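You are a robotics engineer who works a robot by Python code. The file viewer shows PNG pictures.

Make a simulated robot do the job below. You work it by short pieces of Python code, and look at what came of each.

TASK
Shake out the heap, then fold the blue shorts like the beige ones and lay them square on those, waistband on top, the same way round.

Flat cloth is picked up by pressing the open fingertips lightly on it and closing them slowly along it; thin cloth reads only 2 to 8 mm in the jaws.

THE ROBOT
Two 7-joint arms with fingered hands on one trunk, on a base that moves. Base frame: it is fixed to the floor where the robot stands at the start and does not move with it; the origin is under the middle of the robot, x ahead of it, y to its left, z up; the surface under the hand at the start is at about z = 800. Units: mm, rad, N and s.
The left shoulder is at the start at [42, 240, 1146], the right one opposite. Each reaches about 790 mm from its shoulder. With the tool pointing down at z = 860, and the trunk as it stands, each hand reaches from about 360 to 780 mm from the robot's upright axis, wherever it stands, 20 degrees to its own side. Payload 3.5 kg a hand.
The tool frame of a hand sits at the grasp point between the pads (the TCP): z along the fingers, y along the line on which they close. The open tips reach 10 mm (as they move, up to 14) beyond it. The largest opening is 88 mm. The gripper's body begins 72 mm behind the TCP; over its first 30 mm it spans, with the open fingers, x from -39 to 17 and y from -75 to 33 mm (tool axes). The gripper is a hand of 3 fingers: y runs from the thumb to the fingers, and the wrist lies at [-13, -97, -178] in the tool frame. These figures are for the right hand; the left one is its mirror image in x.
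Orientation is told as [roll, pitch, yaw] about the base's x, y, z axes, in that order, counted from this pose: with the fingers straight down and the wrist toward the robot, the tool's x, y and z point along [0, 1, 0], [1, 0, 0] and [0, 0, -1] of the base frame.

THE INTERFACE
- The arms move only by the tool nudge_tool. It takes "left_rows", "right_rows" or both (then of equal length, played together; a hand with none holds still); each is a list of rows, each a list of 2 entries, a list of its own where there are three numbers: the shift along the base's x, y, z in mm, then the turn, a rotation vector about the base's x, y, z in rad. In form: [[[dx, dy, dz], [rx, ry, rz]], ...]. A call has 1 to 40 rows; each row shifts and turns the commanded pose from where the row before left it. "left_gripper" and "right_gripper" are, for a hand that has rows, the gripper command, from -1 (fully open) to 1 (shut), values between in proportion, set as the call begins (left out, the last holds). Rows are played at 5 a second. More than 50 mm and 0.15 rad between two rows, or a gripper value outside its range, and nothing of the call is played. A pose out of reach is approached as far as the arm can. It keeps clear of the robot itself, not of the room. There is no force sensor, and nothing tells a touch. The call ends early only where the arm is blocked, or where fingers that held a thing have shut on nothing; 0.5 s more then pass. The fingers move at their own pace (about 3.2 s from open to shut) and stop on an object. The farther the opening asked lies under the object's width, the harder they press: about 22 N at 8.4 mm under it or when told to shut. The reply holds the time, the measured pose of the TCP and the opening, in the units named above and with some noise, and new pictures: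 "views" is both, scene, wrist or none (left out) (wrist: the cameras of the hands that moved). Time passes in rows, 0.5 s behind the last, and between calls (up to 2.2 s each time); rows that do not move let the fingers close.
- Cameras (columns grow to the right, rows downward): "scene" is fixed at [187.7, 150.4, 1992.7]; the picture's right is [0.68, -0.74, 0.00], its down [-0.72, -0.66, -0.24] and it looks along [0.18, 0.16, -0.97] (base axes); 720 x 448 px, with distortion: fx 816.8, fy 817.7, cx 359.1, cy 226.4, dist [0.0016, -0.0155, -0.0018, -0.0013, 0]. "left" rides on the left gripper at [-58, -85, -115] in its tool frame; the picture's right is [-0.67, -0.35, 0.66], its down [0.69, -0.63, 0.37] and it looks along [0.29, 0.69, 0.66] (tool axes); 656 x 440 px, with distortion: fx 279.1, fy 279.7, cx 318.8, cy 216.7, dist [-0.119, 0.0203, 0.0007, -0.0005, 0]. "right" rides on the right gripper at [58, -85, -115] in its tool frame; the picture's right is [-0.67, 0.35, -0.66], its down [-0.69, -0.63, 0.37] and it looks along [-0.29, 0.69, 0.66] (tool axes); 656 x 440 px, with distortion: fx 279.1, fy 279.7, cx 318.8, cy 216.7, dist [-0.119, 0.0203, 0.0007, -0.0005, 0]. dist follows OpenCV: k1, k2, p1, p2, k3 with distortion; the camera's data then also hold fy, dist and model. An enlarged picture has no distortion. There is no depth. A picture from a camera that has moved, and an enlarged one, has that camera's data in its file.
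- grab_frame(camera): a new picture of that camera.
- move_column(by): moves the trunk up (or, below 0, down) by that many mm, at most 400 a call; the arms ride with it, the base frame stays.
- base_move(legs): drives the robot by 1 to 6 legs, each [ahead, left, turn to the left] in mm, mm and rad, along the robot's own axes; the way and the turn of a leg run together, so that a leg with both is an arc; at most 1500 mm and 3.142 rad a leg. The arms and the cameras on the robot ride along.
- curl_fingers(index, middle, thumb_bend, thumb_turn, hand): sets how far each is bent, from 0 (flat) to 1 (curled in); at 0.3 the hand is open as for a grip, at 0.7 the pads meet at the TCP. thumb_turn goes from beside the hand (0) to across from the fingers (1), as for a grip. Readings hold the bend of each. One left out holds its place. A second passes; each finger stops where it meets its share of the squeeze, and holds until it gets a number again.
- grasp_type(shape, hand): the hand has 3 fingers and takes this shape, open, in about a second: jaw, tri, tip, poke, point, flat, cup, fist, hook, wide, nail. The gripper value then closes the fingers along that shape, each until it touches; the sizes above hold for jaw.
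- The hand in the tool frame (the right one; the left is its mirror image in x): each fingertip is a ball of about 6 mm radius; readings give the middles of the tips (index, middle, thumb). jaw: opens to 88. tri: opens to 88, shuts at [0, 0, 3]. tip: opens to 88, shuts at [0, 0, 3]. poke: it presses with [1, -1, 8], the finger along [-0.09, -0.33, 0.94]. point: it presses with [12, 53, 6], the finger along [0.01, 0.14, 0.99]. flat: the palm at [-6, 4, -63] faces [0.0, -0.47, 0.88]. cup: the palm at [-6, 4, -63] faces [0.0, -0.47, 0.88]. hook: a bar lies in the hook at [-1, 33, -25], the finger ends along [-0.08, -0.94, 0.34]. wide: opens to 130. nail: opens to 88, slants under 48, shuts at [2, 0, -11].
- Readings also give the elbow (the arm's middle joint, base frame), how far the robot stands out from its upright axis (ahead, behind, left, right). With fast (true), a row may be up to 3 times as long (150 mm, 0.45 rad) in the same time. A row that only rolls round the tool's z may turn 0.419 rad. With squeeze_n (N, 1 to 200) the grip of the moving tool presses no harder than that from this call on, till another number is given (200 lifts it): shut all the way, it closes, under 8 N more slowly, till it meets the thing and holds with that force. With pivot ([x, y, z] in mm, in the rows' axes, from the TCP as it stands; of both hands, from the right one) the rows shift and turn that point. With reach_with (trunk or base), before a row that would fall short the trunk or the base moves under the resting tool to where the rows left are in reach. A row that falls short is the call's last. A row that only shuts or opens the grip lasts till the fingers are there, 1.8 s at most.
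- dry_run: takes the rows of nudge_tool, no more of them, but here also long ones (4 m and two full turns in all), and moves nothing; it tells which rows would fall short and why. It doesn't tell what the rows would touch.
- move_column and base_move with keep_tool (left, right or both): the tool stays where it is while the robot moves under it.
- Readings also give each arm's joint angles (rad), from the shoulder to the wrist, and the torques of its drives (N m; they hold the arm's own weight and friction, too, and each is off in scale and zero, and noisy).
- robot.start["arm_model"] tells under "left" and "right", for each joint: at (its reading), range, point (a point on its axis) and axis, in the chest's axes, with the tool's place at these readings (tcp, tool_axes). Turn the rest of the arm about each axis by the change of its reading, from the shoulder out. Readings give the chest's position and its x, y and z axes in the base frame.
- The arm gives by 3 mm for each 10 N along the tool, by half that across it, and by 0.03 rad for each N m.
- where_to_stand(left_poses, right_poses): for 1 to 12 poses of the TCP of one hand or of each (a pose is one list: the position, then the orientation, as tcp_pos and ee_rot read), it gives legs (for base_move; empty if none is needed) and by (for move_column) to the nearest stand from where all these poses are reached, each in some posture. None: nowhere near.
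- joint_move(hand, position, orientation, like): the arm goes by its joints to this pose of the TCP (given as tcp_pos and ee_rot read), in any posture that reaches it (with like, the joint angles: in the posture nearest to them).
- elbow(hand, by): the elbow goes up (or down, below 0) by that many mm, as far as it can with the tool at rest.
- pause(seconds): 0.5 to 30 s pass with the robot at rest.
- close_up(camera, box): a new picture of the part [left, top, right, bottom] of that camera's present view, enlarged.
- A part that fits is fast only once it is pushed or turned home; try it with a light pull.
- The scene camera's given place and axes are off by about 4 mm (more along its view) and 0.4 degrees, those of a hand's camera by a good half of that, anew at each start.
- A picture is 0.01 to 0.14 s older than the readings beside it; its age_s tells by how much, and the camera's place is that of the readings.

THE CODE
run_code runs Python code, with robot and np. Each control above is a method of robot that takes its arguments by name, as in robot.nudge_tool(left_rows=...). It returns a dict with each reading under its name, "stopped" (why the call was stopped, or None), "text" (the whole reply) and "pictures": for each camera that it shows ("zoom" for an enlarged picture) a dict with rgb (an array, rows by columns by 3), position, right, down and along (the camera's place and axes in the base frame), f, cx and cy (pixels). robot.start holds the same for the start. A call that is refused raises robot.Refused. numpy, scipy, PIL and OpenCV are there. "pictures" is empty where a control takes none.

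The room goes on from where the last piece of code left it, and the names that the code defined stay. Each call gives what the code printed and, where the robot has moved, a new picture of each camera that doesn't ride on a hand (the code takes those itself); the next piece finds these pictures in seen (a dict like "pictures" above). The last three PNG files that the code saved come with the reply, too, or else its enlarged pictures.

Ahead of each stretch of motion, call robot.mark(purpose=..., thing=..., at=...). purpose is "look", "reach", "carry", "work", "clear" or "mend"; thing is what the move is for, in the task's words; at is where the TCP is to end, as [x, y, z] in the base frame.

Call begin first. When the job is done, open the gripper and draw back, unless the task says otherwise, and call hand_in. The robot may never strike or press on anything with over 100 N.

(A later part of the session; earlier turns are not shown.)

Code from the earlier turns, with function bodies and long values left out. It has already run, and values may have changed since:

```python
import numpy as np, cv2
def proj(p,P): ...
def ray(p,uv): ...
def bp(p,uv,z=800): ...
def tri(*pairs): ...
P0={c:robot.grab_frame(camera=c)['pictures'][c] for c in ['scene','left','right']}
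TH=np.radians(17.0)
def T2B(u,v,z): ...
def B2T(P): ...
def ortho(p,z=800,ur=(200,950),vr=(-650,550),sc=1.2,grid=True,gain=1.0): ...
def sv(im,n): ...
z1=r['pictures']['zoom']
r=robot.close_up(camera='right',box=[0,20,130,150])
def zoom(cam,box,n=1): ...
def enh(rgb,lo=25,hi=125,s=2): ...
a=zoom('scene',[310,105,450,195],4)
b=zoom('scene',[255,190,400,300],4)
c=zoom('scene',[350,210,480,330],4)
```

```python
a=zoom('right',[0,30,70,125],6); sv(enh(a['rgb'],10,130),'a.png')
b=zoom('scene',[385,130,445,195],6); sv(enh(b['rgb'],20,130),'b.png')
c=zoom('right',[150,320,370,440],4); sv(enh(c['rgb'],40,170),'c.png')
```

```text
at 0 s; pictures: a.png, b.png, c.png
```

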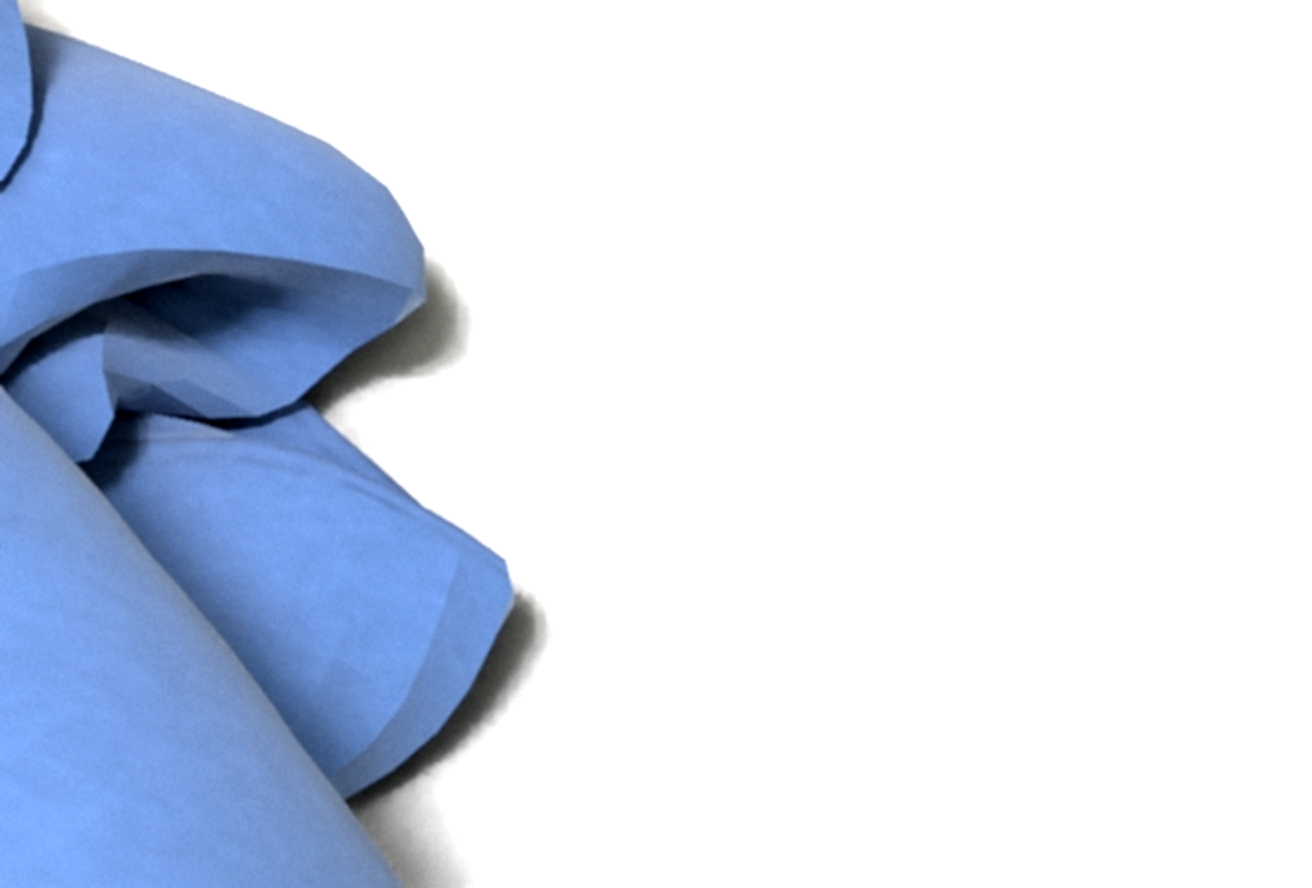

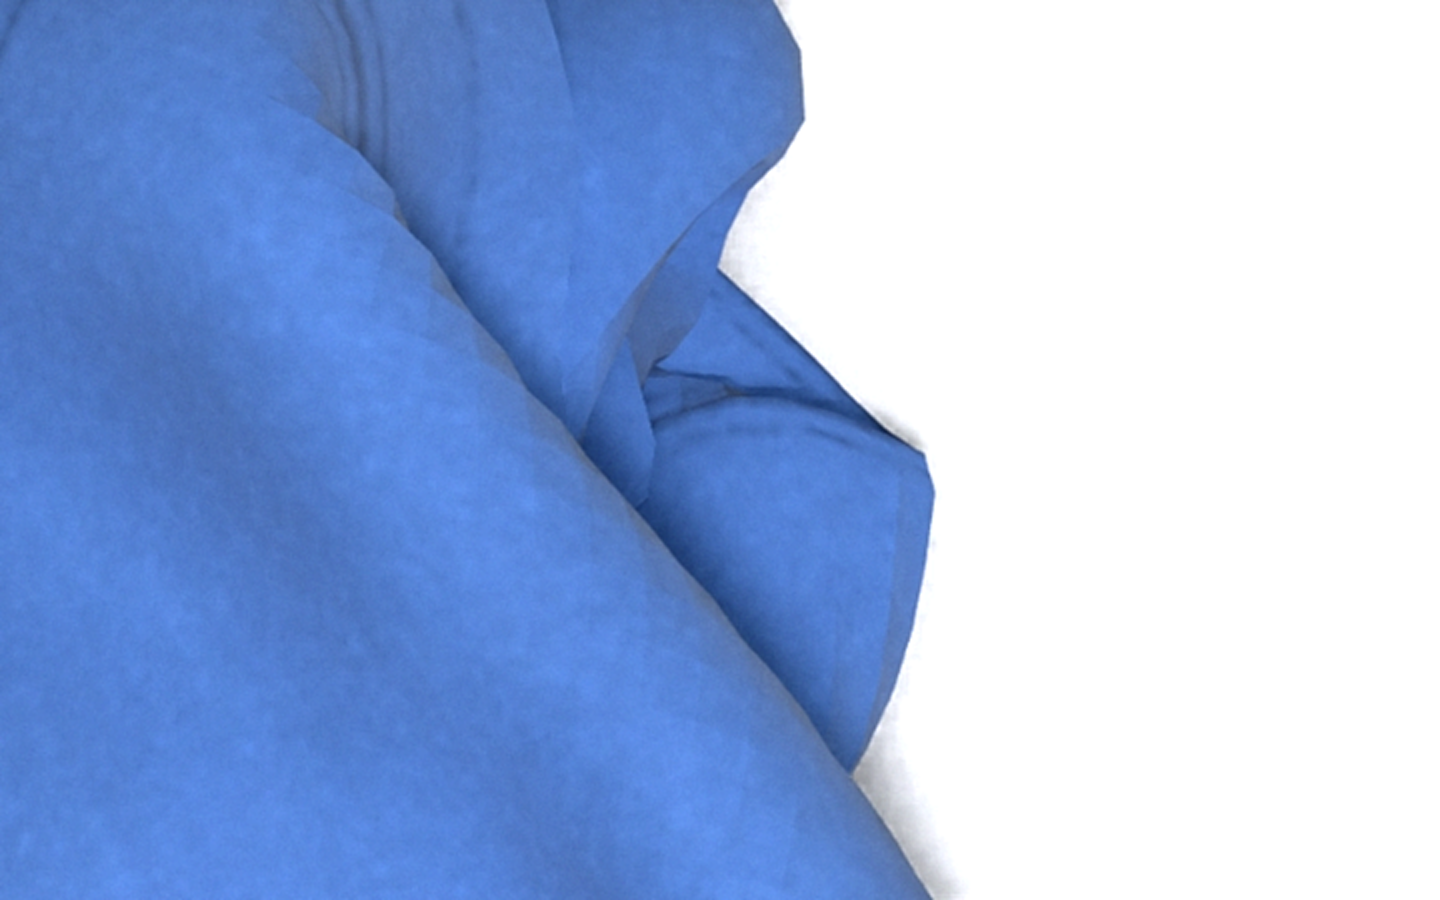

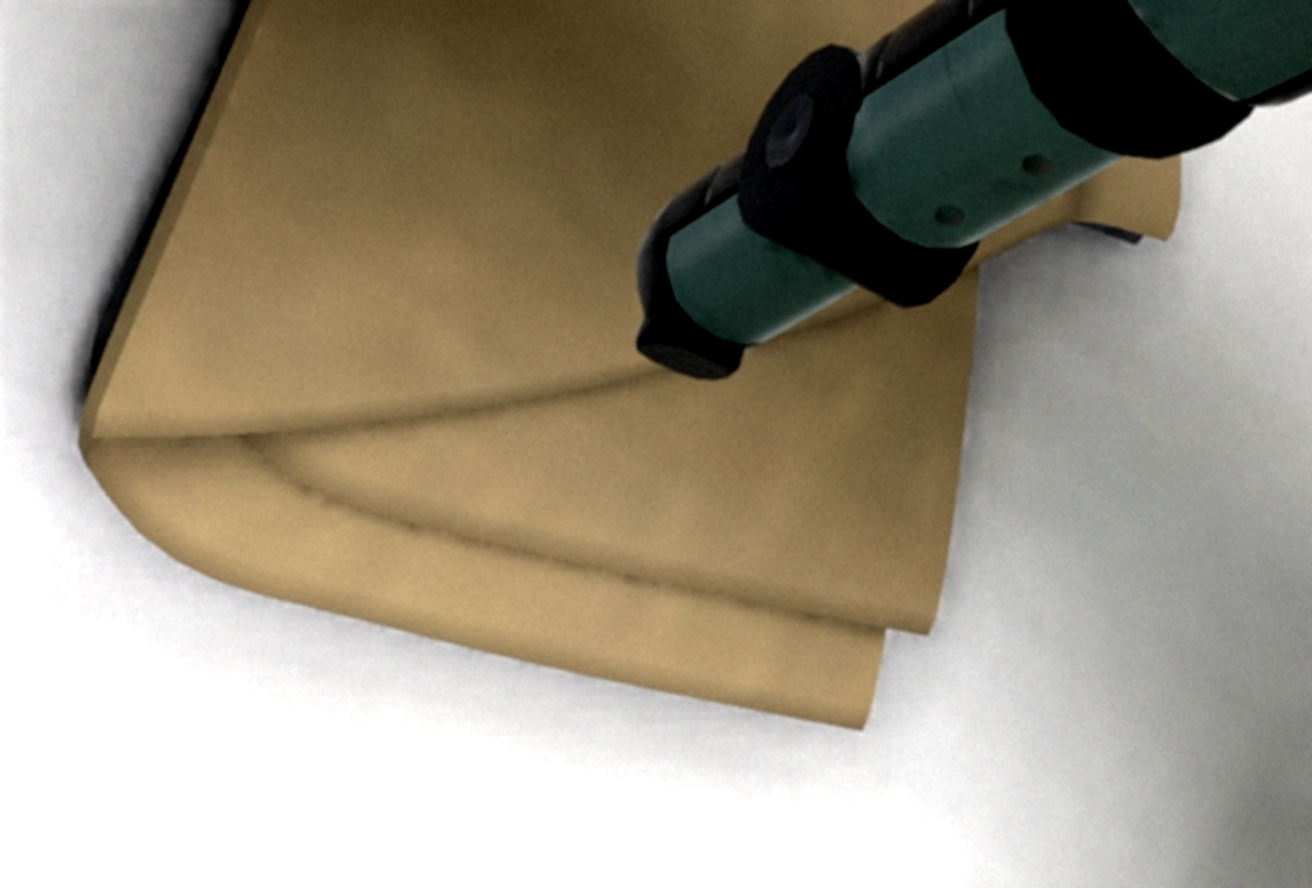

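```python
a=zoom('scene',[0,150,280,448],2); sv(enh(a['rgb'],0,170),'a.png')
b=zoom('left',[200,250,656,440],2); sv(enh(b['rgb'],0,200),'b.png')
from scipy.spatial.transform import Rotation as Rot
AM=robot.start['arm_model']
R0=np.array([[0,1,0],[1,0,0],[0,0,-1.]]).T
def rpy2R(r): return Rot.from_euler('xyz',r).as_matrix()@R0
def R2rpy(R): return Rot.from_matrix(R@R0.T).as_euler('xyz')
def fk(h,q,cp,ca):
    m=AM[h]; R=np.eye(3); t=np.zeros(3); pts=[]; axs=[]
    for i in range(7):
        p=np.array(m['point'][i]); a=np.array(m['axis'][i]); a=a/np.linalg.norm(a)
        pts.append(R@p+t); axs.append(R@a)
        Ri=Rot.from_rotvec(a*(q[i]-m['at'][i])).as_matrix()
        t=R@(p-Ri@p)+t; R=R@Ri
    tcp=R@np.array(m['tcp'])+t; Rt=R@np.array(m['tool_axes']).T
    C=np.array(ca).T; cp=np.array(cp)
    return C@tcp+cp, C@Rt, np.array(pts)@C.T+cp, np.array(axs)@C.T
S=robot.start
for h in ['left','right']:
    t,R,pts,axs=fk(h,S[h+'_joint angles'],S['chest position'],S['chest axes']); print(t,R2rpy(R)); print(np.round([B2T(p) for p in pts]))
L=P0['left']; s=P0['scene']
print('crotch',[B2T(x) if i==0 else x for i,x in enumerate(tri((s,(339,270)),(L,(500,232))))])
print('hem corner',[B2T(x) if i==0 else x for i,x in enumerate(tri((s,(263,225)),(L,(429,332))))])
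for uv in [(0,218),(140,290),(211,340),(224,318),(0,250)]:
    print(uv,[np.round(B2T(bp(s,uv,z))) for z in (0,800,1200)])
```

```text
[ 303.81928261  419.10075191 1063.89067761] [ 0.00313073 -0.00225615 -0.00123542]
[[ 101.  150. 1142.]
 [ 111.  217. 1146.]
 [ 108.  306. 1132.]
 [ 127.  517. 1111.]
 [ 202.  479. 1157.]
 [ 324.  352. 1242.]
 [ 355.  342. 1198.]]
[ 474.91684948   32.94041697 1049.861563  ] [0.00390733 0.00020543 0.00058065]
[[-1.000e+00 -1.810e+02  1.142e+03]
 [ 1.000e+00 -2.410e+02  1.171e+03]
 [ 6.700e+01 -2.720e+02  1.224e+03]
 [ 2.390e+02 -3.230e+02  1.340e+03]
 [ 2.970e+02 -2.510e+02  1.313e+03]
 [ 3.670e+02 -9.200e+01  1.228e+03]
 [ 3.990e+02 -1.010e+02  1.184e+03]]
crotch [array([413.57030705, 211.105814  , 858.11817247]), [5.6, 5.6]]
hem corner [array([421.90920416, 340.67075562, 855.30194855]), [4.7, 4.7]]
(0, 218) [array([ 300., 1127.,    0.]), array([269., 710., 800.]), array([ 254.,  502., 1200.])]
(140, 290) [array([292., 720.,   0.]), array([265., 467., 800.]), array([ 251.,  340., 1200.])]
(211, 340) [array([259., 504.,   0.]), array([245., 338., 800.]), array([ 238.,  254., 1200.])]
(224, 318) [array([320., 501.,   0.]), array([281., 335., 800.]), array([ 262.,  253., 1200.])]
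(0, 250) [array([ 230., 1084.,    0.]), array([227., 684., 800.]), array([ 226.,  485., 1200.])]
at 0 s; pictures: a.png, b.png
```

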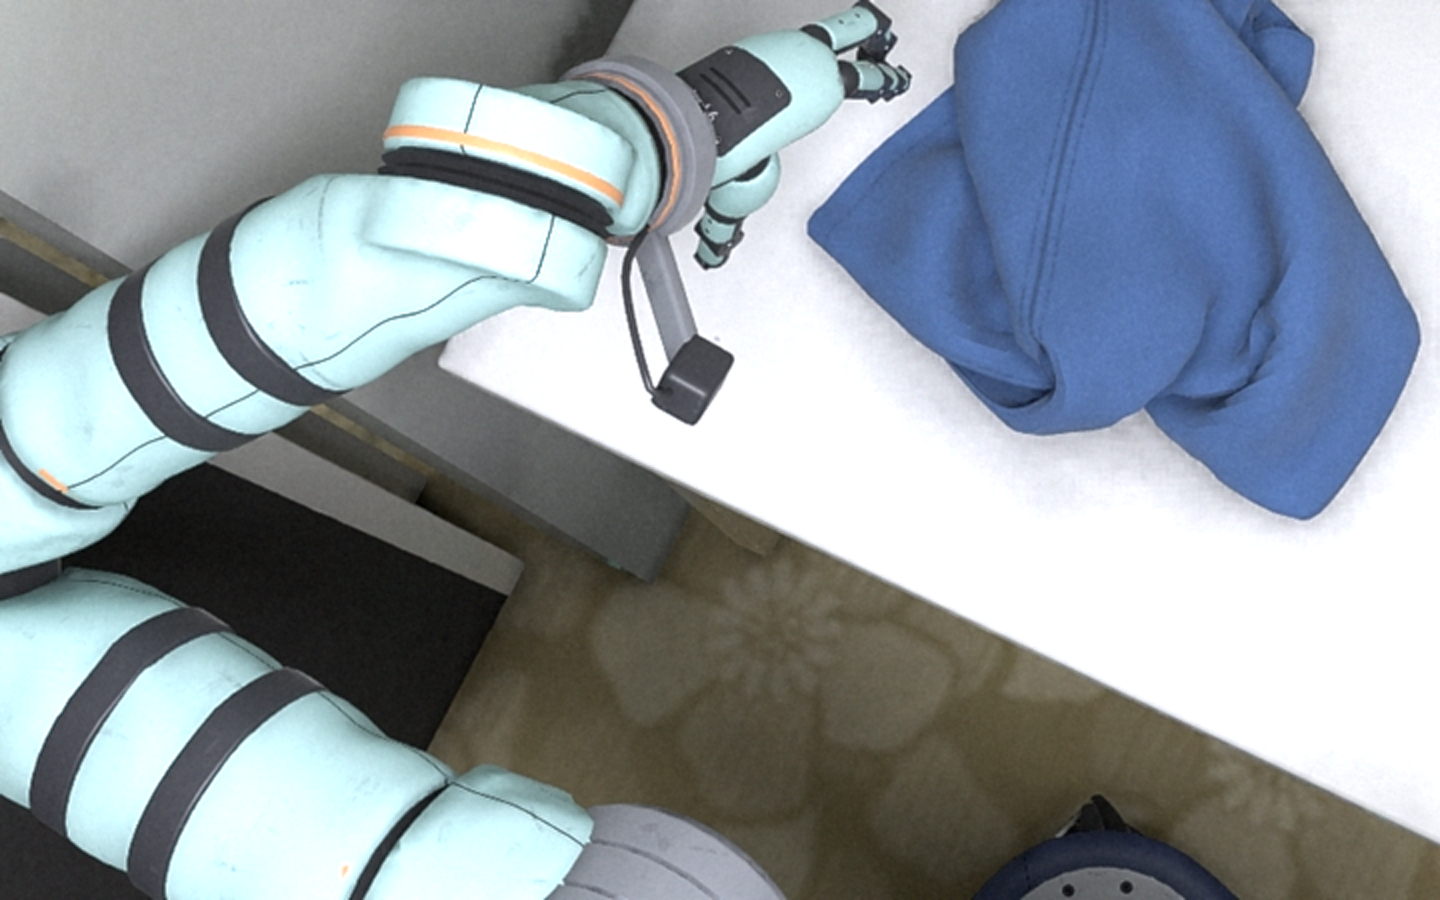

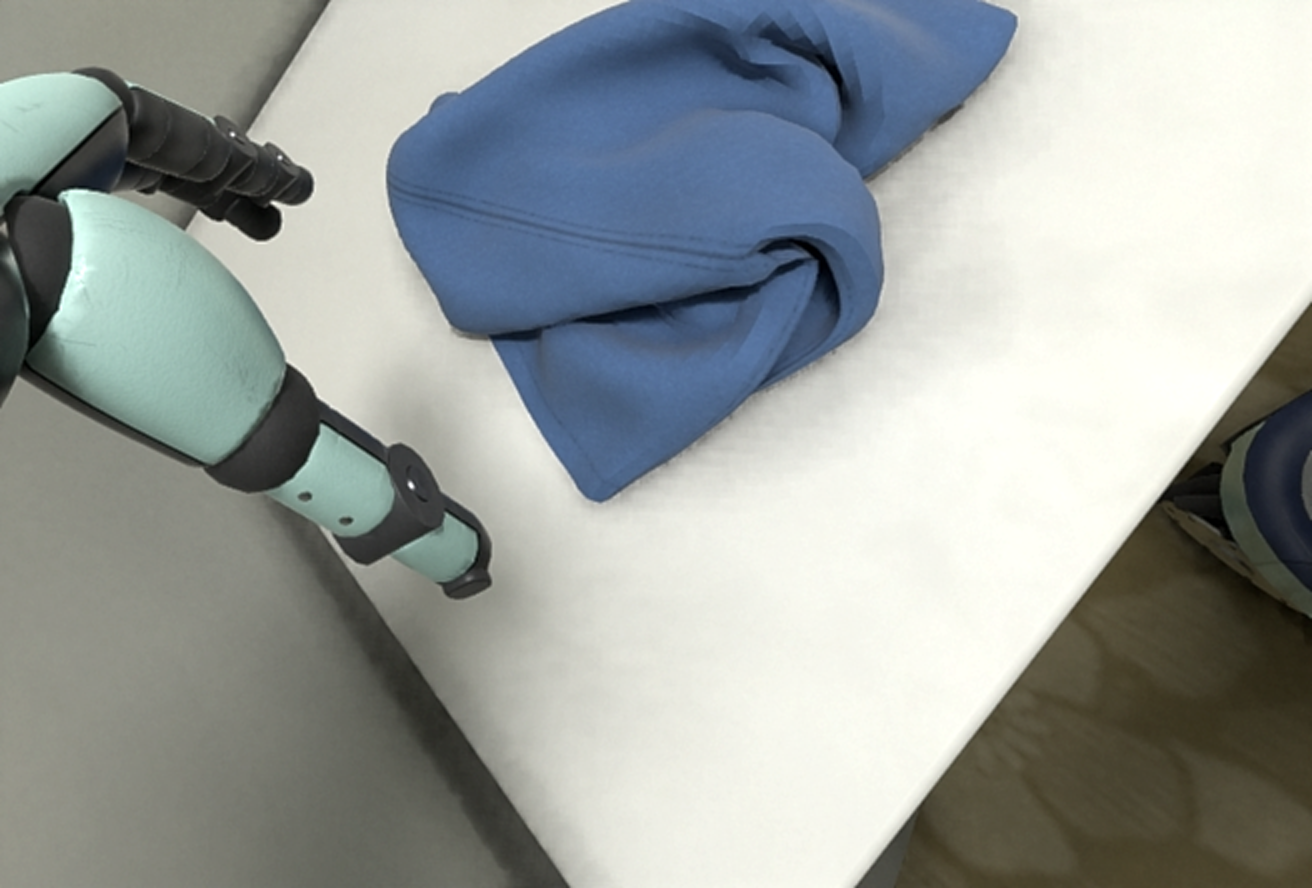

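```python
def jac(t,pts,axs):
    return np.vstack([np.cross(axs,t-pts).T/200.,axs.T])
def ik(h,q,P,R,cp,ca,it=60,elb=None):
    q=np.array(q,float); lim=np.array(AM[h]['range'])
    for i in range(it):
        t,Rt,pts,axs=fk(h,q,cp,ca)
        e=np.r_[(P-t)/200.,Rot.from_matrix(R@Rt.T).as_rotvec()]
        if np.linalg.norm(e)<1e-4: break
        J=jac(t,pts,axs); dq=J.T@np.linalg.solve(J@J.T+1e-4*np.eye(6),e)
        q=np.clip(q+dq*min(1,0.3/np.abs(dq).max()),lim[:,0],lim[:,1])
    return q,np.linalg.norm(e),pts
def nullscan(h,q,P,R,cp,ca):
    out=[]; q0,e,pts=ik(h,q,P,R,cp,ca,200)
    for sg in (1,-1):
        q=q0.copy(); prev=None
        for k in range(40):
            t,Rt,pts,axs=fk(h,q,cp,ca); n=np.linalg.svd(jac(t,pts,axs))[2][-1]
            if prev is None: n=n*sg
            elif n@prev<0: n=-n
            prev=n; q,e,pts=ik(h,q+0.12*n,P,R,cp,ca)
            if e>1e-2: break
            out.append((sg*(k+1),q.copy(),pts))
    out.sort(key=lambda x:x[0]); return out
cp,ca=S['chest position'],S['chest axes']
for nm,P,yaw in [('now',np.array(S['left_tcp_pos']),0),('grasp',T2B(620,250,850),0.3)]:
    print(nm)
    for k,q,pts in nullscan('left',S['left_joint angles'],P,rpy2R([0,0,yaw]),cp,ca)[::3]:
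        print(k,np.round(q,2),np.round(B2T(pts[3])),np.round(B2T(pts[4])))
zl=zoom('left',[335,150,440,280],3); sv(enh(zl['rgb'],10,140),'a.png')
```

```text
now
-40 [-1.15  1.38  1.47  2.37  1.95 -1.26  0.81] [  91.  514. 1205.] [ 178.  478. 1222.]
-37 [-1.15  1.38  1.47  2.37  1.95 -1.26  0.81] [  91.  514. 1205.] [ 178.  478. 1222.]
-34 [-1.15  1.38  1.47  2.37  1.95 -1.26  0.81] [  91.  514. 1205.] [ 178.  478. 1222.]
-31 [-1.15  1.38  1.47  2.37  1.95 -1.26  0.81] [  91.  514. 1205.] [ 178.  478. 1222.]
-28 [-1.15  1.38  1.47  2.37  1.95 -1.26  0.81] [  91.  514. 1205.] [ 178.  478. 1222.]
-25 [-1.15  1.38  1.47  2.37  1.95 -1.26  0.81] [  91.  514. 1205.] [ 178.  478. 1222.]
-22 [-1.15  1.38  1.47  2.37  1.95 -1.26  0.81] [  91.  514. 1205.] [ 178.  478. 1222.]
-19 [-1.15  1.38  1.47  2.37  1.95 -1.26  0.81] [  91.  514. 1205.] [ 178.  478. 1222.]
-16 [-1.15  1.38  1.47  2.37  1.95 -1.26  0.81] [  91.  514. 1205.] [ 178.  478. 1222.]
-13 [-1.15  1.38  1.47  2.37  1.95 -1.26  0.81] [  91.  514. 1205.] [ 178.  478. 1222.]
-10 [-1.15  1.38  1.47  2.37  1.95 -1.26  0.81] [  91.  514. 1205.] [ 178.  478. 1222.]
-7 [-1.13  1.38  1.46  2.37  1.95 -1.27  0.81] [  92.  515. 1203.] [ 179.  478. 1220.]
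-4 [-0.88  1.35  1.31  2.37  1.98 -1.45  0.88] [ 104.  519. 1164.] [ 187.  481. 1193.]
-1 [-0.63  1.31  1.18  2.38  2.03 -1.65  0.95] [ 122.  518. 1124.] [ 199.  480. 1165.]
3 [-0.33  1.21  1.05  2.39  2.11 -1.95  1.08] [ 151.  508. 1072.] [ 220.  473. 1129.]
6 [-0.14  1.13  0.98  2.39  2.21 -2.2   1.2 ] [ 177.  493. 1038.] [ 238.  463. 1105.]
9 [ 0.01  1.05  0.95  2.4   2.33 -2.45  1.34] [ 201.  475. 1011.] [ 255.  450. 1087.]
12 [ 0.12  0.99  0.93  2.4   2.49 -2.69  1.52] [220. 459. 994.] [ 268.  439. 1075.]
15 [ 0.16  0.96  0.93  2.41  2.63 -2.86  1.66] [230. 451. 987.] [ 275.  433. 1070.]
18 [ 0.16  0.96  0.93  2.41  2.63 -2.86  1.66] [230. 451. 987.] [ 275.  433. 1070.]
21 [ 0.16  0.96  0.93  2.41  2.63 -2.86  1.66] [230. 451. 987.] [ 275.  433. 1070.]
24 [ 0.16  0.96  0.93  2.41  2.63 -2.86  1.66] [230. 451. 987.] [ 275.  433. 1070.]
27 [ 0.16  0.96  0.93  2.41  2.63 -2.86  1.66] [230. 451. 987.] [ 275.  433. 1070.]
30 [ 0.16  0.96  0.93  2.41  2.63 -2.86  1.66] [230. 451. 987.] [ 275.  433. 1070.]
33 [ 0.16  0.96  0.93  2.41  2.63 -2.86  1.66] [230. 451. 987.] [ 275.  433. 1070.]
36 [ 0.16  0.96  0.93  2.41  2.63 -2.86  1.66] [230. 451. 987.] [ 275.  433. 1070.]
39 [ 0.16  0.96  0.93  2.41  2.63 -2.86  1.66] [230. 451. 987.] [ 275.  433. 1070.]
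grasp
-40 [ 1.73 -0.08  2.2   1.8  -0.36 -1.25 -1.07] [ 384.   28. 1120.] [ 446.   94. 1087.]
-37 [ 1.58 -0.16  2.    1.81 -0.26 -1.38 -0.88] [ 371.   24. 1078.] [ 436.   91. 1056.]
-34 [ 1.43 -0.21  1.79  1.81 -0.15 -1.5  -0.69] [ 356.   28. 1037.] [ 425.   94. 1027.]
-31 [ 1.26 -0.23  1.58  1.81 -0.04 -1.61 -0.51] [ 342.   41. 1000.] [415. 103. 999.]
-28 [ 1.1  -0.22  1.37  1.81  0.08 -1.71 -0.32] [328.  61. 965.] [405. 118. 974.]
-25 [ 0.94 -0.17  1.17  1.81  0.22 -1.79 -0.14] [314.  88. 935.] [395. 138. 952.]
-22 [ 0.8  -0.09  0.97  1.8   0.36 -1.86  0.06] [302. 123. 909.] [385. 163. 933.]
-19 [ 0.67  0.02  0.78  1.8   0.5  -1.9   0.26] [290. 165. 890.] [377. 194. 919.]
-16 [ 0.55  0.16  0.59  1.79  0.65 -1.91  0.46] [281. 215. 881.] [370. 231. 912.]
-13 [ 0.46  0.34  0.42  1.78  0.79 -1.88  0.65] [274. 270. 884.] [365. 272. 915.]
-10 [ 0.4   0.54  0.24  1.78  0.91 -1.79  0.83] [272. 327. 903.] [364. 313. 928.]
-7 [ 0.36  0.76  0.06  1.78  1.   -1.67  0.98] [276. 377. 937.] [366. 350. 953.]
-4 [ 0.37  0.98 -0.13  1.78  1.07 -1.51  1.12] [284. 415. 981.] [372. 378. 986.]
-1 [ 0.43  1.17 -0.34  1.78  1.1  -1.35  1.23] [ 295.  437. 1030.] [ 381.  395. 1022.]
3 [ 0.6   1.36 -0.67  1.79  1.11 -1.15  1.36] [ 311.  447. 1088.] [ 392.  402. 1065.]
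6 [ 0.78  1.45 -0.94  1.8   1.1  -1.04  1.43] [ 322.  445. 1121.] [ 400.  400. 1089.]
9 [ 0.98  1.5  -1.21  1.81  1.08 -0.95  1.5 ] [ 331.  439. 1147.] [ 407.  396. 1108.]
12 [ 1.18  1.52 -1.48  1.81  1.05 -0.87  1.57] [ 339.  431. 1169.] [ 412.  390. 1124.]
15 [ 1.39  1.52 -1.75  1.81  1.01 -0.79  1.64] [ 347.  421. 1190.] [ 418.  383. 1139.]
18 [ 1.6   1.49 -2.02  1.81  0.96 -0.71  1.73] [ 355.  409. 1209.] [ 424.  374. 1153.]
21 [ 1.78  1.43 -2.27  1.8   0.88 -0.63  1.84] [ 365.  392. 1230.] [ 431.  362. 1168.]
24 [ 1.93  1.35 -2.5   1.79  0.78 -0.54  2.01] [ 375.  370. 1250.] [ 439.  345. 1182.]
27 [ 1.96  1.32 -2.57  1.79  0.73 -0.51  2.07] [ 378.  362. 1255.] [ 441.  340. 1187.]
30 [ 1.96  1.32 -2.57  1.79  0.73 -0.51  2.07] [ 378.  362. 1255.] [ 441.  340. 1187.]
33 [ 1.96  1.32 -2.57  1.79  0.73 -0.51  2.07] [ 378.  362. 1255.] [ 441.  340. 1187.]
36 [ 1.96  1.32 -2.57  1.79  0.73 -0.51  2.07] [ 378.  362. 1255.] [ 441.  340. 1187.]
39 [ 1.96  1.32 -2.57  1.79  0.73 -0.51  2.07] [ 378.  362. 1255.] [ 441.  340. 1187.]
at 0 s; pictures: a.png
```

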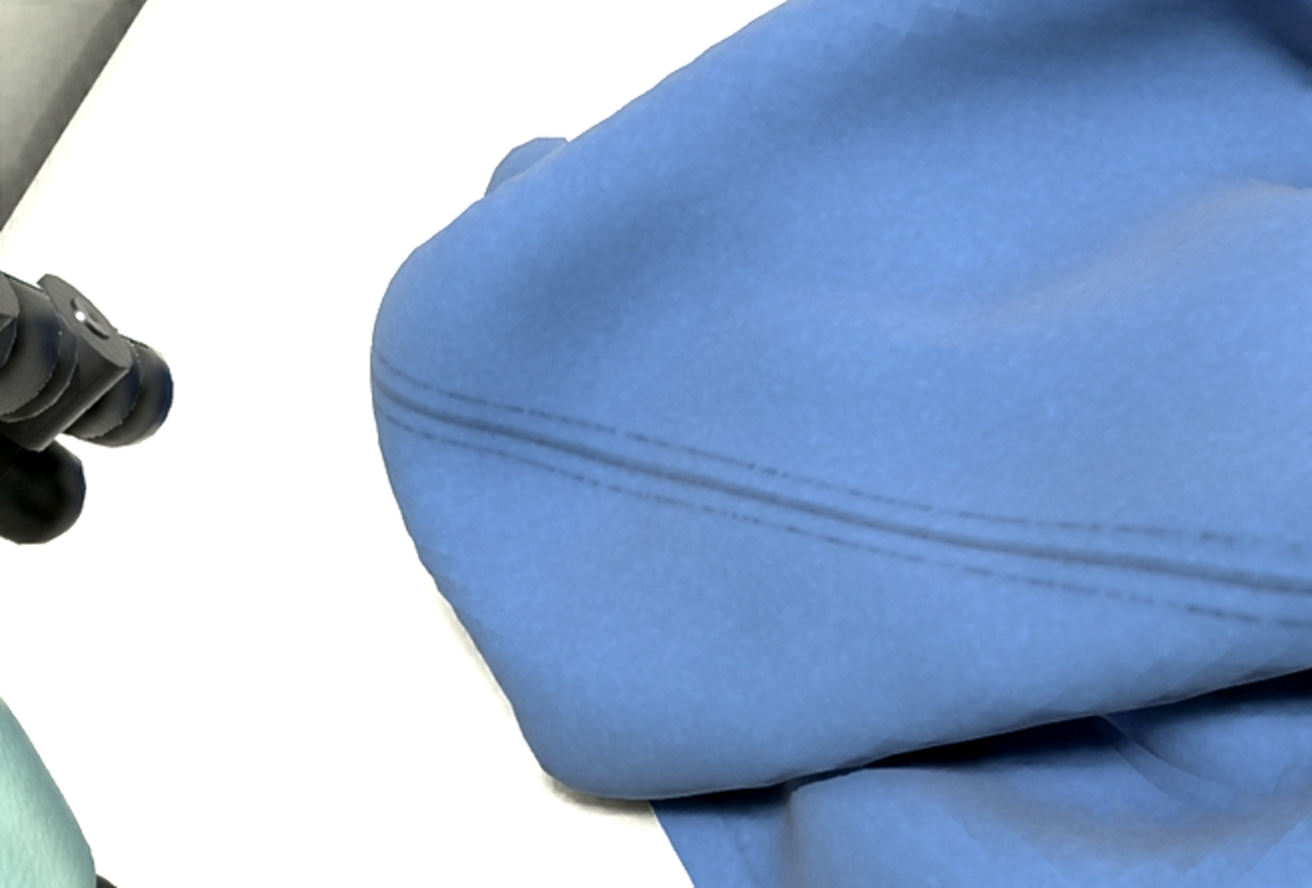

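```python
from scipy.spatial.transform import Slerp
def wallclear(pts,tcp=None):
    # least distance of the arm's axis to the side walls (left: u>255,v>498; right: u>255,v<-560)
    ch=[pts[2],pts[3],pts[4],pts[5],pts[6]]
    best=1e9
    for a,b in zip(ch[:-1],ch[1:]):
        for t in np.linspace(0,1,8):
            u,v,z=B2T(a+(b-a)*t)
            best=min(best,np.hypot(max(0,255-u),max(0,498-v)),np.hypot(max(0,255-u),max(0,v+560)))
    return best
def simpath(h,q,way,cp,ca,n=10,show=True):
    t,R,pts,_=fk(h,q,cp,ca); mc=1e9
    for P,R2 in way:
        sl=Slerp([0,1],Rot.from_matrix(np.array([R,R2])))
        for s_ in np.linspace(0,1,n+1)[1:]:
            q,e,pts=ik(h,q,t+(P-t)*s_,sl(s_).as_matrix(),cp,ca); c=wallclear(pts); mc=min(mc,c)
            if show: print('  ',np.round(B2T(t+(P-t)*s_)),'elb',np.round(B2T(pts[3])),'clr',round(c),'e',round(e,3),np.round(q,2))
        t,R=P,R2
    return q,mc
def stand(u,v,hd):
    Rz=Rot.from_euler('z',hd).as_matrix(); b0=np.array([-3.9,1.0,0]); 
    return Rz@(np.array(S['chest position'])-b0)+T2B(u,v,0), (Rz@np.array(S['chest axes']).T).T
for st in [(-3,2,0),(-3,2,TH),(0,-40,TH)]:
    print(st); cp,ca=stand(*st)
    simpath('left',S['left_joint angles'],[(T2B(480,230,980),rpy2R([0,0,0.1])),(T2B(620,245,900),rpy2R([0,0,0.2]))],cp,ca,5)
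# seam height
sp=np.array([(339.0,262),(342,240),(346,215),(350,193),(355,175),(358,155),(359.5,135),(365,125),(374,121)])
def d2poly(x,poly):
    best=1e9
    for a,b in zip(poly[:-1],poly[1:]):
        t=np.clip((x-a)@(b-a)/((b-a)@(b-a)),0,1); best=min(best,np.linalg.norm(x-a-t*(b-a)))
    return best
for uv in [(380,385),(500,430),(700,480),(900,535),(1300,590)]:
    zs=np.arange(790,920,2.); ds=[d2poly(proj(s,bp(zl,np.array(uv)/2,z)),sp) for z in zs]; z=zs[np.argmin(ds)]
    print(uv,np.round(B2T(bp(zl,np.array(uv)/2,z))),min(ds))
```

```text
(-3, 2, 0)
   [ 427.  295. 1047.] elb [ 142.  516. 1117.] clr 45 e 0.0 [-0.52  1.33  1.04  2.4   1.94 -1.66  1.05]
   [ 440.  279. 1030.] elb [ 159.  515. 1126.] clr 40 e 0.0 [-0.48  1.39  0.91  2.41  1.82 -1.58  1.11]
   [ 453.  263. 1014.] elb [ 178.  512. 1139.] clr 36 e 0.0 [-0.44  1.47  0.77  2.4   1.7  -1.49  1.19]
   [467. 246. 997.] elb [ 199.  506. 1159.] clr 31 e 0.0 [-0.39  1.57  0.62  2.39  1.58 -1.39  1.28]
   [480. 230. 980.] elb [ 223.  494. 1192.] clr 25 e 0.0 [-0.31  1.72  0.43  2.36  1.46 -1.24  1.39]
   [508. 233. 964.] elb [ 245.  471. 1244.] clr 29 e 0.0 [-0.24  1.94  0.19  2.26  1.35 -0.96  1.43]
   [536. 236. 948.] elb [ 275.  420. 1299.] clr 78 e 0.0 [-0.44  2.22  0.2   2.14  1.19 -0.63  1.56]
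   [564. 239. 932.] elb [ 299.  396. 1300.] clr 102 e 0.0 [-0.65  2.32  0.31  2.    1.14 -0.52  1.61]
   [592. 242. 916.] elb [ 322.  374. 1294.] clr 124 e 0.0 [-0.8   2.42  0.37  1.86  1.11 -0.42  1.63]
   [620. 245. 900.] elb [ 343.  350. 1284.] clr 148 e 0.0 [-0.93  2.51  0.4   1.71  1.13 -0.33  1.63]
(-3, 2, np.float64(0.29670597283903605))
   [ 340.  382. 1047.] elb [  10.  541. 1136.] clr 86 e 0.0 [-0.47  1.43  0.95  2.41  1.9  -1.58  1.07]
   [ 375.  344. 1030.] elb [  55.  541. 1180.] clr 80 e 0.0 [-0.37  1.65  0.71  2.39  1.75 -1.36  1.15]
   [ 410.  306. 1014.] elb [ 106.  512. 1265.] clr 72 e 0.0 [-0.29  2.    0.45  2.33  1.58 -0.97  1.24]
   [445. 268. 997.] elb [ 164.  451. 1328.] clr 85 e 0.0 [-0.46  2.37  0.47  2.22  1.42 -0.64  1.38]
   [480. 230. 980.] elb [ 213.  407. 1333.] clr 100 e 0.0 [-0.65  2.57  0.6   2.08  1.36 -0.53  1.47]
   [508. 233. 964.] elb [ 233.  412. 1306.] clr 89 e 0.001 [-0.84  2.57  0.76  1.95  1.38 -0.58  1.41]
   [536. 236. 948.] elb [ 249.  419. 1273.] clr 79 e 0.008 [-1.07  2.57  0.97  1.82  1.4  -0.66  1.33]
   [564. 239. 932.] elb [ 253.  422. 1259.] clr 76 e 0.172 [-1.15  2.57  1.03  1.68  1.43 -0.64  1.27]
   [592. 242. 916.] elb [ 253.  423. 1258.] clr 75 e 0.414 [-1.15  2.57  1.    1.55  1.48 -0.56  1.21]
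   [620. 245. 900.] elb [ 253.  424. 1257.] clr 74 e 0.662 [-1.15  2.57  0.96  1.42  1.54 -0.49  1.14]
(0, -40, np.float64(0.29670597283903605))
   [ 342.  348. 1047.] elb [   9.  499. 1131.] clr 114 e 0.0 [-0.47  1.41  0.96  2.39  1.91 -1.59  1.04]
   [ 377.  319. 1030.] elb [  48.  501. 1164.] clr 105 e 0.0 [-0.37  1.58  0.73  2.36  1.78 -1.4   1.08]
   [ 411.  289. 1014.] elb [  91.  487. 1228.] clr 93 e 0.0 [-0.26  1.85  0.45  2.3   1.64 -1.09  1.12]
   [446. 260. 997.] elb [ 145.  430. 1314.] clr 106 e 0.0 [-0.38  2.26  0.36  2.21  1.49 -0.63  1.2 ]
   [480. 230. 980.] elb [ 195.  386. 1331.] clr 126 e 0.0 [-0.58  2.48  0.47  2.08  1.4  -0.46  1.29]
   [508. 233. 964.] elb [ 220.  370. 1324.] clr 133 e 0.0 [-0.7   2.56  0.51  1.95  1.39 -0.39  1.29]
   [536. 236. 948.] elb [ 239.  374. 1297.] clr 125 e 0.0 [-0.89  2.57  0.68  1.82  1.45 -0.44  1.21]
   [564. 239. 932.] elb [ 254.  381. 1262.] clr 117 e 0.007 [-1.12  2.57  0.92  1.67  1.5  -0.53  1.12]
   [592. 242. 916.] elb [ 256.  382. 1257.] clr 116 e 0.25 [-1.15  2.57  0.92  1.52  1.58 -0.48  1.03]
   [620. 245. 900.] elb [ 255.  383. 1256.] clr 115 e 0.525 [-1.15  2.57  0.89  1.38  1.69 -0.41  0.93]
(380, 385) [620. 276. 870.] 6.350291245962589
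(500, 430) [603. 269. 846.] 0.21190392925309295
(700, 480) [562. 256. 828.] 0.1504349286216608
(900, 535) [516. 245. 826.] 0.12223316903647032
(1300, 590) [443. 223. 836.] 0.1859625466020835
at 0 s; pictures: none, as the robot has not moved
```

```python
cp,ca=stand(0,-30,TH)
q0=np.array(S['left_joint angles'])
Ppre=T2B(610,245,935); Rpre=rpy2R([0,0,TH])
qq,e,pts=ik('left',[0.4,0.7,0.1,1.8,1.0,-1.7,0.9],Ppre,Rpre,cp,ca,200)
for k,q,pts in nullscan('left',qq,Ppre,Rpre,cp,ca)[25:60:3]:
    mc=1e9; tr=[]
    for t in np.linspace(0,1,11):
        tc,_,pp,_=fk('left',q0+(q-q0)*t,cp,ca); mc=min(mc,wallclear(pp)); tr.append(np.round(B2T(tc)).astype(int).tolist())
    print(k,np.round(q,2),np.round(B2T(pts[3])),round(mc),tr[2::3])
print(robot.where_to_stand(left_poses=[list(T2B(750,296,815))+[0,0,TH]],right_poses=[list(T2B(750,-96,815))+[0,0,TH]])['text'])
```

```text
-15 [ 1.08 -0.2   0.83  1.64  0.27 -1.98  0.11] [304. 120. 972.] 0 [[340, 500, 1079], [400, 566, 984], [539, 422, 901]]
-12 [ 0.98 -0.09  0.64  1.64  0.45 -2.05  0.3 ] [298. 154. 952.] 0 [[341, 489, 1065], [408, 540, 973], [541, 406, 902]]
-9 [ 0.9   0.05  0.46  1.63  0.63 -2.09  0.48] [293. 195. 940.] 0 [[342, 476, 1054], [416, 514, 967], [542, 391, 905]]
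-6 [ 0.84  0.21  0.27  1.63  0.81 -2.08  0.66] [287. 242. 936.] 3 [[344, 463, 1046], [423, 488, 964], [543, 374, 911]]
-3 [ 0.81  0.4   0.08  1.62  0.98 -2.02  0.82] [282. 292. 946.] 18 [[347, 448, 1040], [431, 460, 965], [545, 357, 918]]
1 [ 0.82  0.66 -0.18  1.62  1.15 -1.85  0.99] [277. 355. 981.] 32 [[354, 427, 1036], [444, 421, 970], [550, 332, 929]]
4 [ 0.88  0.85 -0.4   1.63  1.24 -1.69  1.08] [ 276.  391. 1019.] 38 [[360, 411, 1033], [455, 390, 974], [553, 310, 935]]
7 [ 0.98  1.   -0.64  1.64  1.3  -1.51  1.14] [ 277.  414. 1062.] 40 [[366, 395, 1031], [464, 359, 976], [556, 287, 939]]
10 [ 1.12  1.12 -0.89  1.64  1.35 -1.35  1.19] [ 280.  425. 1104.] 41 [[371, 379, 1029], [471, 327, 975], [558, 263, 939]]
13 [ 1.29  1.19 -1.16  1.65  1.37 -1.19  1.23] [ 283.  427. 1143.] 40 [[377, 364, 1026], [477, 295, 973], [558, 239, 936]]
16 [ 1.47  1.23 -1.43  1.65  1.39 -1.05  1.26] [ 287.  422. 1178.] 43 [[381, 350, 1023], [481, 263, 969], [557, 215, 930]]
19 [ 1.66  1.23 -1.7   1.65  1.4  -0.91  1.29] [ 291.  412. 1210.] 46 [[385, 336, 1019], [483, 229, 963], [554, 190, 922]]
legs: [[150.0, 75.0, 0.0]]
by: -100.0
at 0 s; pictures: scene
```

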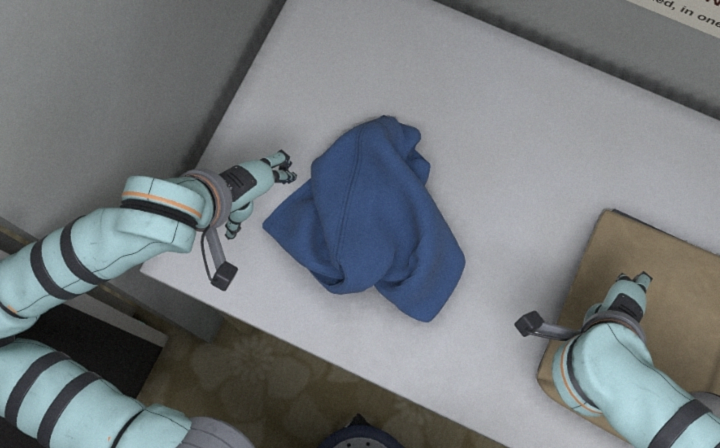

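```python
cp,ca=stand(0,-30,TH)
for P,yaw in [(T2B(440,220,1020),0.0),(T2B(450,200,1030),TH),(T2B(500,220,1000),0.1)]:
    q,mc=simpath('left',q0,[(P,rpy2R([0,0,yaw]))],cp,ca,10,False); print(B2T(P),yaw,mc,np.round(q,2))
    last=None
    for k,q,pts in nullscan('left',q,P,rpy2R([0,0,yaw]),cp,ca)[::4]:
        if last is not None and np.allclose(last,q,atol=1e-2): continue
        last=q; print('  ',k,np.round(q,2),np.round(B2T(pts[3])),round(wallclear(pts)))
```

```text
[ 440.  220. 1020.] 0.0 93.36273705075074 [-0.46  2.29  0.57  2.22  1.63 -0.69  1.1 ]
   -40 [-1.15  2.15  1.34  2.2   1.61 -0.97  1.11] [ 158.  464. 1260.] 84
   -8 [-1.06  2.15  1.25  2.2   1.61 -0.95  1.11] [ 158.  462. 1265.] 85
   -4 [-0.74  2.19  0.91  2.21  1.63 -0.84  1.11] [ 157.  452. 1287.] 93
   1 [-0.39  2.32  0.5   2.23  1.63 -0.64  1.09] [ 155.  425. 1328.] 112
   5 [-0.22  2.54  0.23  2.24  1.63 -0.36  1.06] [ 155.  378. 1372.] 148
   9 [-0.21  2.57  0.2   2.24  1.63 -0.32  1.06] [ 155.  372. 1377.] 153
[ 450.  200. 1030.] 0.29670597283903605 100.803634172629 [-0.55  2.4   0.76  2.22  1.59 -0.95  1.64]
   -40 [-1.15  2.28  1.42  2.2   1.58 -1.27  1.65] [ 192.  443. 1266.] 84
   -4 [-0.84  2.31  1.08  2.21  1.59 -1.13  1.64] [ 187.  430. 1296.] 96
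   1 [-0.49  2.44  0.68  2.22  1.58 -0.89  1.64] [ 179.  399. 1340.] 124
   5 [-0.33  2.57  0.47  2.23  1.57 -0.71  1.64] [ 174.  368. 1370.] 153
[ 500.  220. 1000.] 0.1 86.22542808511938 [-0.63  2.51  0.6   2.    1.59 -0.54  1.18]
   -40 [-1.15  2.33  1.25  1.98  1.55 -0.9   1.18] [ 204.  436. 1263.] 79
   -4 [-0.87  2.39  0.92  1.99  1.57 -0.75  1.19] [ 205.  418. 1294.] 94
   1 [-0.58  2.56  0.52  2.    1.59 -0.47  1.18] [ 206.  376. 1341.] 132
   5 [-0.57  2.57  0.51  2.    1.59 -0.46  1.18] [ 206.  374. 1342.] 133
at 0 s; pictures: none, as the robot has not moved
```

```python
cp,ca=stand(0,-30,TH)
for qs in [[-0.14,1.13,0.98,2.39,2.21,-2.2,1.2],[0.01,1.05,0.95,2.4,2.33,-2.45,1.34]]:
    print(qs)
    simpath('left',qs,[(T2B(450,230,1010),rpy2R([0,0,TH-0.2])),(T2B(610,245,930),rpy2R([0,0,TH]))],cp,ca,5)
rows=[[list((T2B(450,230,1010)-np.array(S['left_tcp_pos']))),[0,0,0]]]
print(robot.dry_run(left_rows=rows))
```

```text
[-0.14, 1.13, 0.98, 2.39, 2.21, -2.2, 1.2]
   [ 337.  358. 1050.] elb [  58.  496. 1044.] clr 102 e 0.0 [-0.02  1.18  0.78  2.41  2.1  -2.12  1.24]
   [ 366.  326. 1040.] elb [  91.  497. 1052.] clr 92 e 0.0 [ 0.12  1.22  0.55  2.41  1.99 -2.04  1.27]
   [ 394.  294. 1030.] elb [ 126.  494. 1061.] clr 76 e 0.0 [ 0.29  1.25  0.3   2.39  1.88 -1.97  1.3 ]
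   [ 422.  262. 1020.] elb [ 164.  484. 1064.] clr 66 e 0.0 [ 0.49  1.24  0.05  2.35  1.78 -1.92  1.33]
   [ 450.  230. 1010.] elb [ 203.  465. 1056.] clr 59 e 0.0 [ 0.66  1.16 -0.16  2.28  1.7  -1.93  1.34]
   [482. 233. 994.] elb [ 217.  450. 1040.] clr 61 e 0.0 [ 0.69  1.08 -0.21  2.17  1.6  -1.92  1.29]
   [514. 236. 978.] elb [ 231.  434. 1026.] clr 68 e 0.0 [ 0.72  1.   -0.25  2.05  1.5  -1.9   1.24]
   [546. 239. 962.] elb [ 246.  417. 1015.] clr 81 e 0.0 [ 0.76  0.92 -0.29  1.92  1.4  -1.86  1.18]
   [578. 242. 946.] elb [ 260.  399. 1008.] clr 99 e 0.0 [ 0.8   0.85 -0.31  1.78  1.3  -1.8   1.11]
   [610. 245. 930.] elb [ 275.  381. 1005.] clr 117 e 0.0 [ 0.85  0.79 -0.34  1.62  1.2  -1.73  1.05]
[0.01, 1.05, 0.95, 2.4, 2.33, -2.45, 1.34]
   [ 338.  359. 1051.] elb [  88.  480. 1010.] clr 99 e 0.0 [ 0.13  1.06  0.75  2.42  2.23 -2.41  1.38]
   [ 366.  327. 1041.] elb [ 121.  474. 1009.] clr 88 e 0.0 [ 0.26  1.05  0.54  2.42  2.12 -2.37  1.41]
   [ 394.  294. 1031.] elb [ 156.  462. 1005.] clr 79 e 0.0 [ 0.4   1.02  0.34  2.4   2.01 -2.34  1.43]
   [ 422.  262. 1020.] elb [190. 444. 998.] clr 81 e 0.0 [ 0.53  0.96  0.16  2.35  1.9  -2.34  1.43]
   [ 450.  230. 1010.] elb [222. 417. 988.] clr 87 e 0.0 [ 0.63  0.86  0.01  2.28  1.79 -2.34  1.41]
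   [482. 233. 994.] elb [233. 393. 969.] clr 108 e 0.0 [ 0.65  0.75  0.    2.17  1.65 -2.33  1.32]
   [514. 236. 978.] elb [244. 368. 956.] clr 131 e 0.0 [ 0.68  0.65  0.    2.05  1.49 -2.29  1.2 ]
   [546. 239. 962.] elb [254. 347. 950.] clr 151 e 0.0 [ 0.71  0.58 -0.    1.92  1.32 -2.2   1.08]
   [578. 242. 946.] elb [265. 334. 951.] clr 164 e 0.0 [ 0.75  0.54 -0.02  1.78  1.18 -2.07  0.98]
   [610. 245. 930.] elb [277. 324. 957.] clr 174 e 0.0 [ 0.8   0.52 -0.04  1.62  1.06 -1.93  0.9 ]
{'stopped': None, 'text': 'every row is in reach\nleft fingertips at the last pose, as now bent (base frame): [[411.0, 345.0, 1010.0], [412.0, 359.0, 1009.0], [312.0, 350.0, 1011.0]]', 'every row is in reach': '', 'left fingertips at the last pose, as now bent (base frame)': [[411.0, 345.0, 1010.0], [412.0, 359.0, 1009.0], [312.0, 350.0, 1011.0]], 'pictures': {}}
at 0 s; pictures: scene
```

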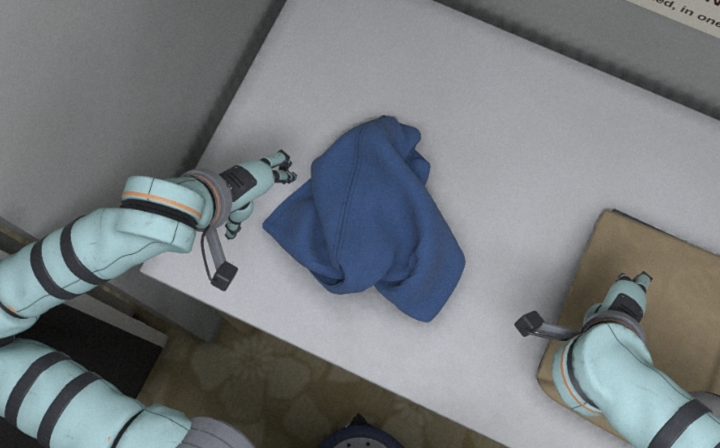

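```python
ST={}
def upd(r):
    global ST
    ST={**ST,**{k:v for k,v in r.items() if k!='pictures'}}
    return r
def rep(r=None):
    if r is not None: upd(r); 
    if r is not None and r.get('stopped'): print('STOPPED',r['stopped'])
    for h in ['left','right']:
        t,R,pts,_=fk(h,ST[h+'_joint angles'],ST['chest position'],ST['chest axes'])
        print(h,'tcp',np.round(B2T(ST[h+'_tcp_pos']),1),'rot',np.round(ST[h+'_ee_rot'],3),'w',ST[h+'_width'],'elb',np.round(B2T(ST[h+'_elbow'])),'clr',round(wallclear(pts)),'q',np.round(ST[h+'_joint angles'],2))
    print('t',ST['time_s'],'base',np.round(B2T(list(ST['robot x, y, heading'][:2])+[0])[:2]),ST['robot x, y, heading'][2],'chest',np.round(B2T(ST['chest position'])))
robot.mark(purpose='reach',thing='the heap (blue shorts)',at=list(T2B(625,250,830)))
r=robot.base_move(legs=[[10,-46,0.299]]); rep(r)
r=robot.elbow(hand='left',by=-110); rep(r); print(r['text'])
```

```text
left tcp [ 309.9  374.7 1060.9] rot [-0.002  0.     0.293] w 87.8 elb [ -25.  485. 1111.] clr 113 q [-0.55  1.28  1.16  2.39  2.06 -1.74  0.99]
right tcp [ 480.5  -11.3 1047.7] rot [0.    0.003 0.295] w 87.8 elb [ 325. -285. 1340.] clr 275 q [ 2.3   0.62 -1.8   1.85 -2.09  1.34 -1.75]
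t 1.5 base [  6. -44.] 0.299 chest [  18.  -44. 1146.]
left tcp [ 310.1  373.3 1061.8] rot [ 0.    -0.002  0.291] w 87.8 elb [  69.  463. 1004.] clr 114 q [ 0.06  1.02  0.95  2.41  2.42 -2.57  1.44]
right tcp [ 480.5  -13.  1048. ] rot [0.    0.002 0.293] w 87.8 elb [ 324. -286. 1340.] clr 273 q [ 2.3   0.62 -1.8   1.85 -2.09  1.34 -1.75]
t 2.8 base [  6. -44.] 0.297 chest [  19.  -45. 1146.]
time_s: 2.8
left_tcp_pos: [187.4, 447.7, 1061.8]
left_ee_rot: [0.0, -0.002, 0.291]
left_width: 87.8
left_shape: jaw
left_bend: [0.3, 0.3, 0.3, 0.97]
left_fingertips: [[-5.1, 48.8, 2.1], [8.9, 50.4, 2.6], [0.2, -50.1, 1.2]]
left_joint angles: [0.063, 1.025, 0.953, 2.412, 2.424, -2.571, 1.44]
left_joint torques: [1.46, 9.72, 2.76, 0.34, -0.28, 0.2, 0.02]
left_elbow: [-69.0, 463.0, 1004.0]
right_tcp_pos: [463.3, 128.0, 1048.0]
right_ee_rot: [0.0, 0.002, 0.293]
right_width: 87.8
right_shape: jaw
right_bend: [0.3, 0.3, 0.3, 0.97]
right_fingertips: [[4.8, 48.6, 1.9], [-9.2, 49.7, 2.4], [0.4, -50.0, 1.1]]
right_joint angles: [2.299, 0.618, -1.798, 1.848, -2.094, 1.344, -1.749]
right_joint torques: [10.91, 4.97, 4.2, -3.04, -0.39, -0.17, -0.02]
right_elbow: [394.0, -179.0, 1340.0]
trunk travel left (down, up): [-224.0, 231.0]
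robot x, y, heading: [18.6, -40.6, 0.297]
stands out: [540.0, 260.0, 580.0, 300.0]
chest position: [30.9, -37.2, 1146.5]
chest axes: [[0.9474, 0.2858, -0.1438], [-0.2891, 0.9573, -0.0017], [0.1372, 0.0432, 0.9896]]
at 3 s; pictures: scene
```

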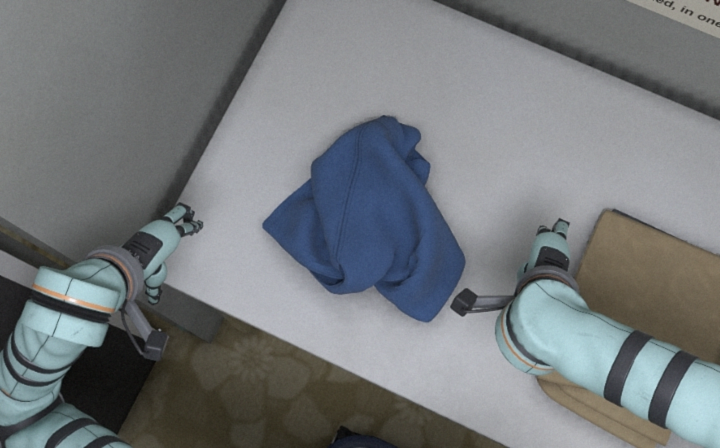

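```python
RT=Rot.from_euler('z',TH).as_matrix()
def oriT(r,p,y): return RT@Rot.from_euler('xyz',[r,p,y]).as_matrix()@R0
def ori2T(R): return Rot.from_matrix(RT.T@R@R0.T).as_euler('xyz')
CMD={}
def sync(h=None):
    for k in ([h] if h else ['left','right']):
        CMD[k]=(np.array(ST[k+'_tcp_pos'],float),rpy2R(ST[k+'_ee_rot']))
sync()
def W(u,v,z,r=None,p=0,y=0):
    return (T2B(u,v,z), None if r is None else oriT(r,p,y))
def mkrows(paths,step=40,rstep=0.13,ns=None):
    hs=list(paths); n=len(paths[hs[0]]); cur={h:CMD[h] for h in hs}; rows={h:[] for h in hs}
    for i in range(n):
        tg={h:(paths[h][i][0], cur[h][1] if paths[h][i][1] is None else paths[h][i][1]) for h in hs}
        st=step[i] if isinstance(step,(list,tuple)) else step
        k=1
        for h in hs:
            d=np.linalg.norm(tg[h][0]-cur[h][0]); a=Rot.from_matrix(tg[h][1]@cur[h][1].T).magnitude()
            k=max(k,int(np.ceil(d/st-1e-6)),int(np.ceil(a/rstep-1e-6)))
        if ns is not None: k=ns[i]
        for h in hs:
            d=(tg[h][0]-cur[h][0])/k; a=Rot.from_matrix(tg[h][1]@cur[h][1].T).as_rotvec()/k
            rows[h]+=[[d.tolist(),a.tolist()]]*k
        cur=tg
    return rows,cur
def go(left=None,right=None,step=40,rstep=0.13,ns=None,lg=None,rg=None,dry=False,quiet=False,**kw):
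    paths={h:p for h,p in (('left',left),('right',right)) if p is not None}
    rows,cur=mkrows(paths,step,rstep,ns)
    args={h+'_rows':rows[h] for h in rows}
    if dry:
        r=robot.dry_run(**args); print(len(list(rows.values())[0]),'rows:',r['text'].split('\nleft fingertips')[0].split('\nright fingertips')[0]); return r
    if lg is not None: args['left_gripper']=lg
    if rg is not None: args['right_gripper']=rg
    r=robot.nudge_tool(**args,**kw); upd(r)
    for h in rows:
        CMD[h]=cur[h]
        if r['stopped'] or np.linalg.norm(np.array(ST[h+'_tcp_pos'])-cur[h][0])>12:
            print('resync',h,np.round(np.array(ST[h+'_tcp_pos'])-cur[h][0],1)); sync(h)
    if not quiet: rep(r)
    extra=[l for l in r['text'].split('\n') if not any(l.startswith(k) for k in ['time_s','left_','right_','trunk travel','robot x','stands out','chest '])]
    if extra: print(extra)
    return r
def pic(c,n=1):
    ps=[robot.grab_frame(camera=c)['pictures'][c] for i in range(n)]
    p=dict(ps[-1]); p['rgb']=np.mean([x['rgb'].astype(float) for x in ps],0).astype(np.uint8); return p
def big(p,n,s=2,g=1.0):
    sv(np.clip(cv2.resize(p['rgb'],None,fx=s,fy=s,interpolation=cv2.INTER_CUBIC)*float(g),0,255).astype(np.uint8),n)
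P1={c:pic(c,3) for c in ['scene','left','right']}
big(P1['right'],'a.png'); big(P1['left'],'b.png'); sv(ortho(P1['scene'],815),'c.png')
```

```text
at 3 s; pictures: a.png, b.png, c.png
```

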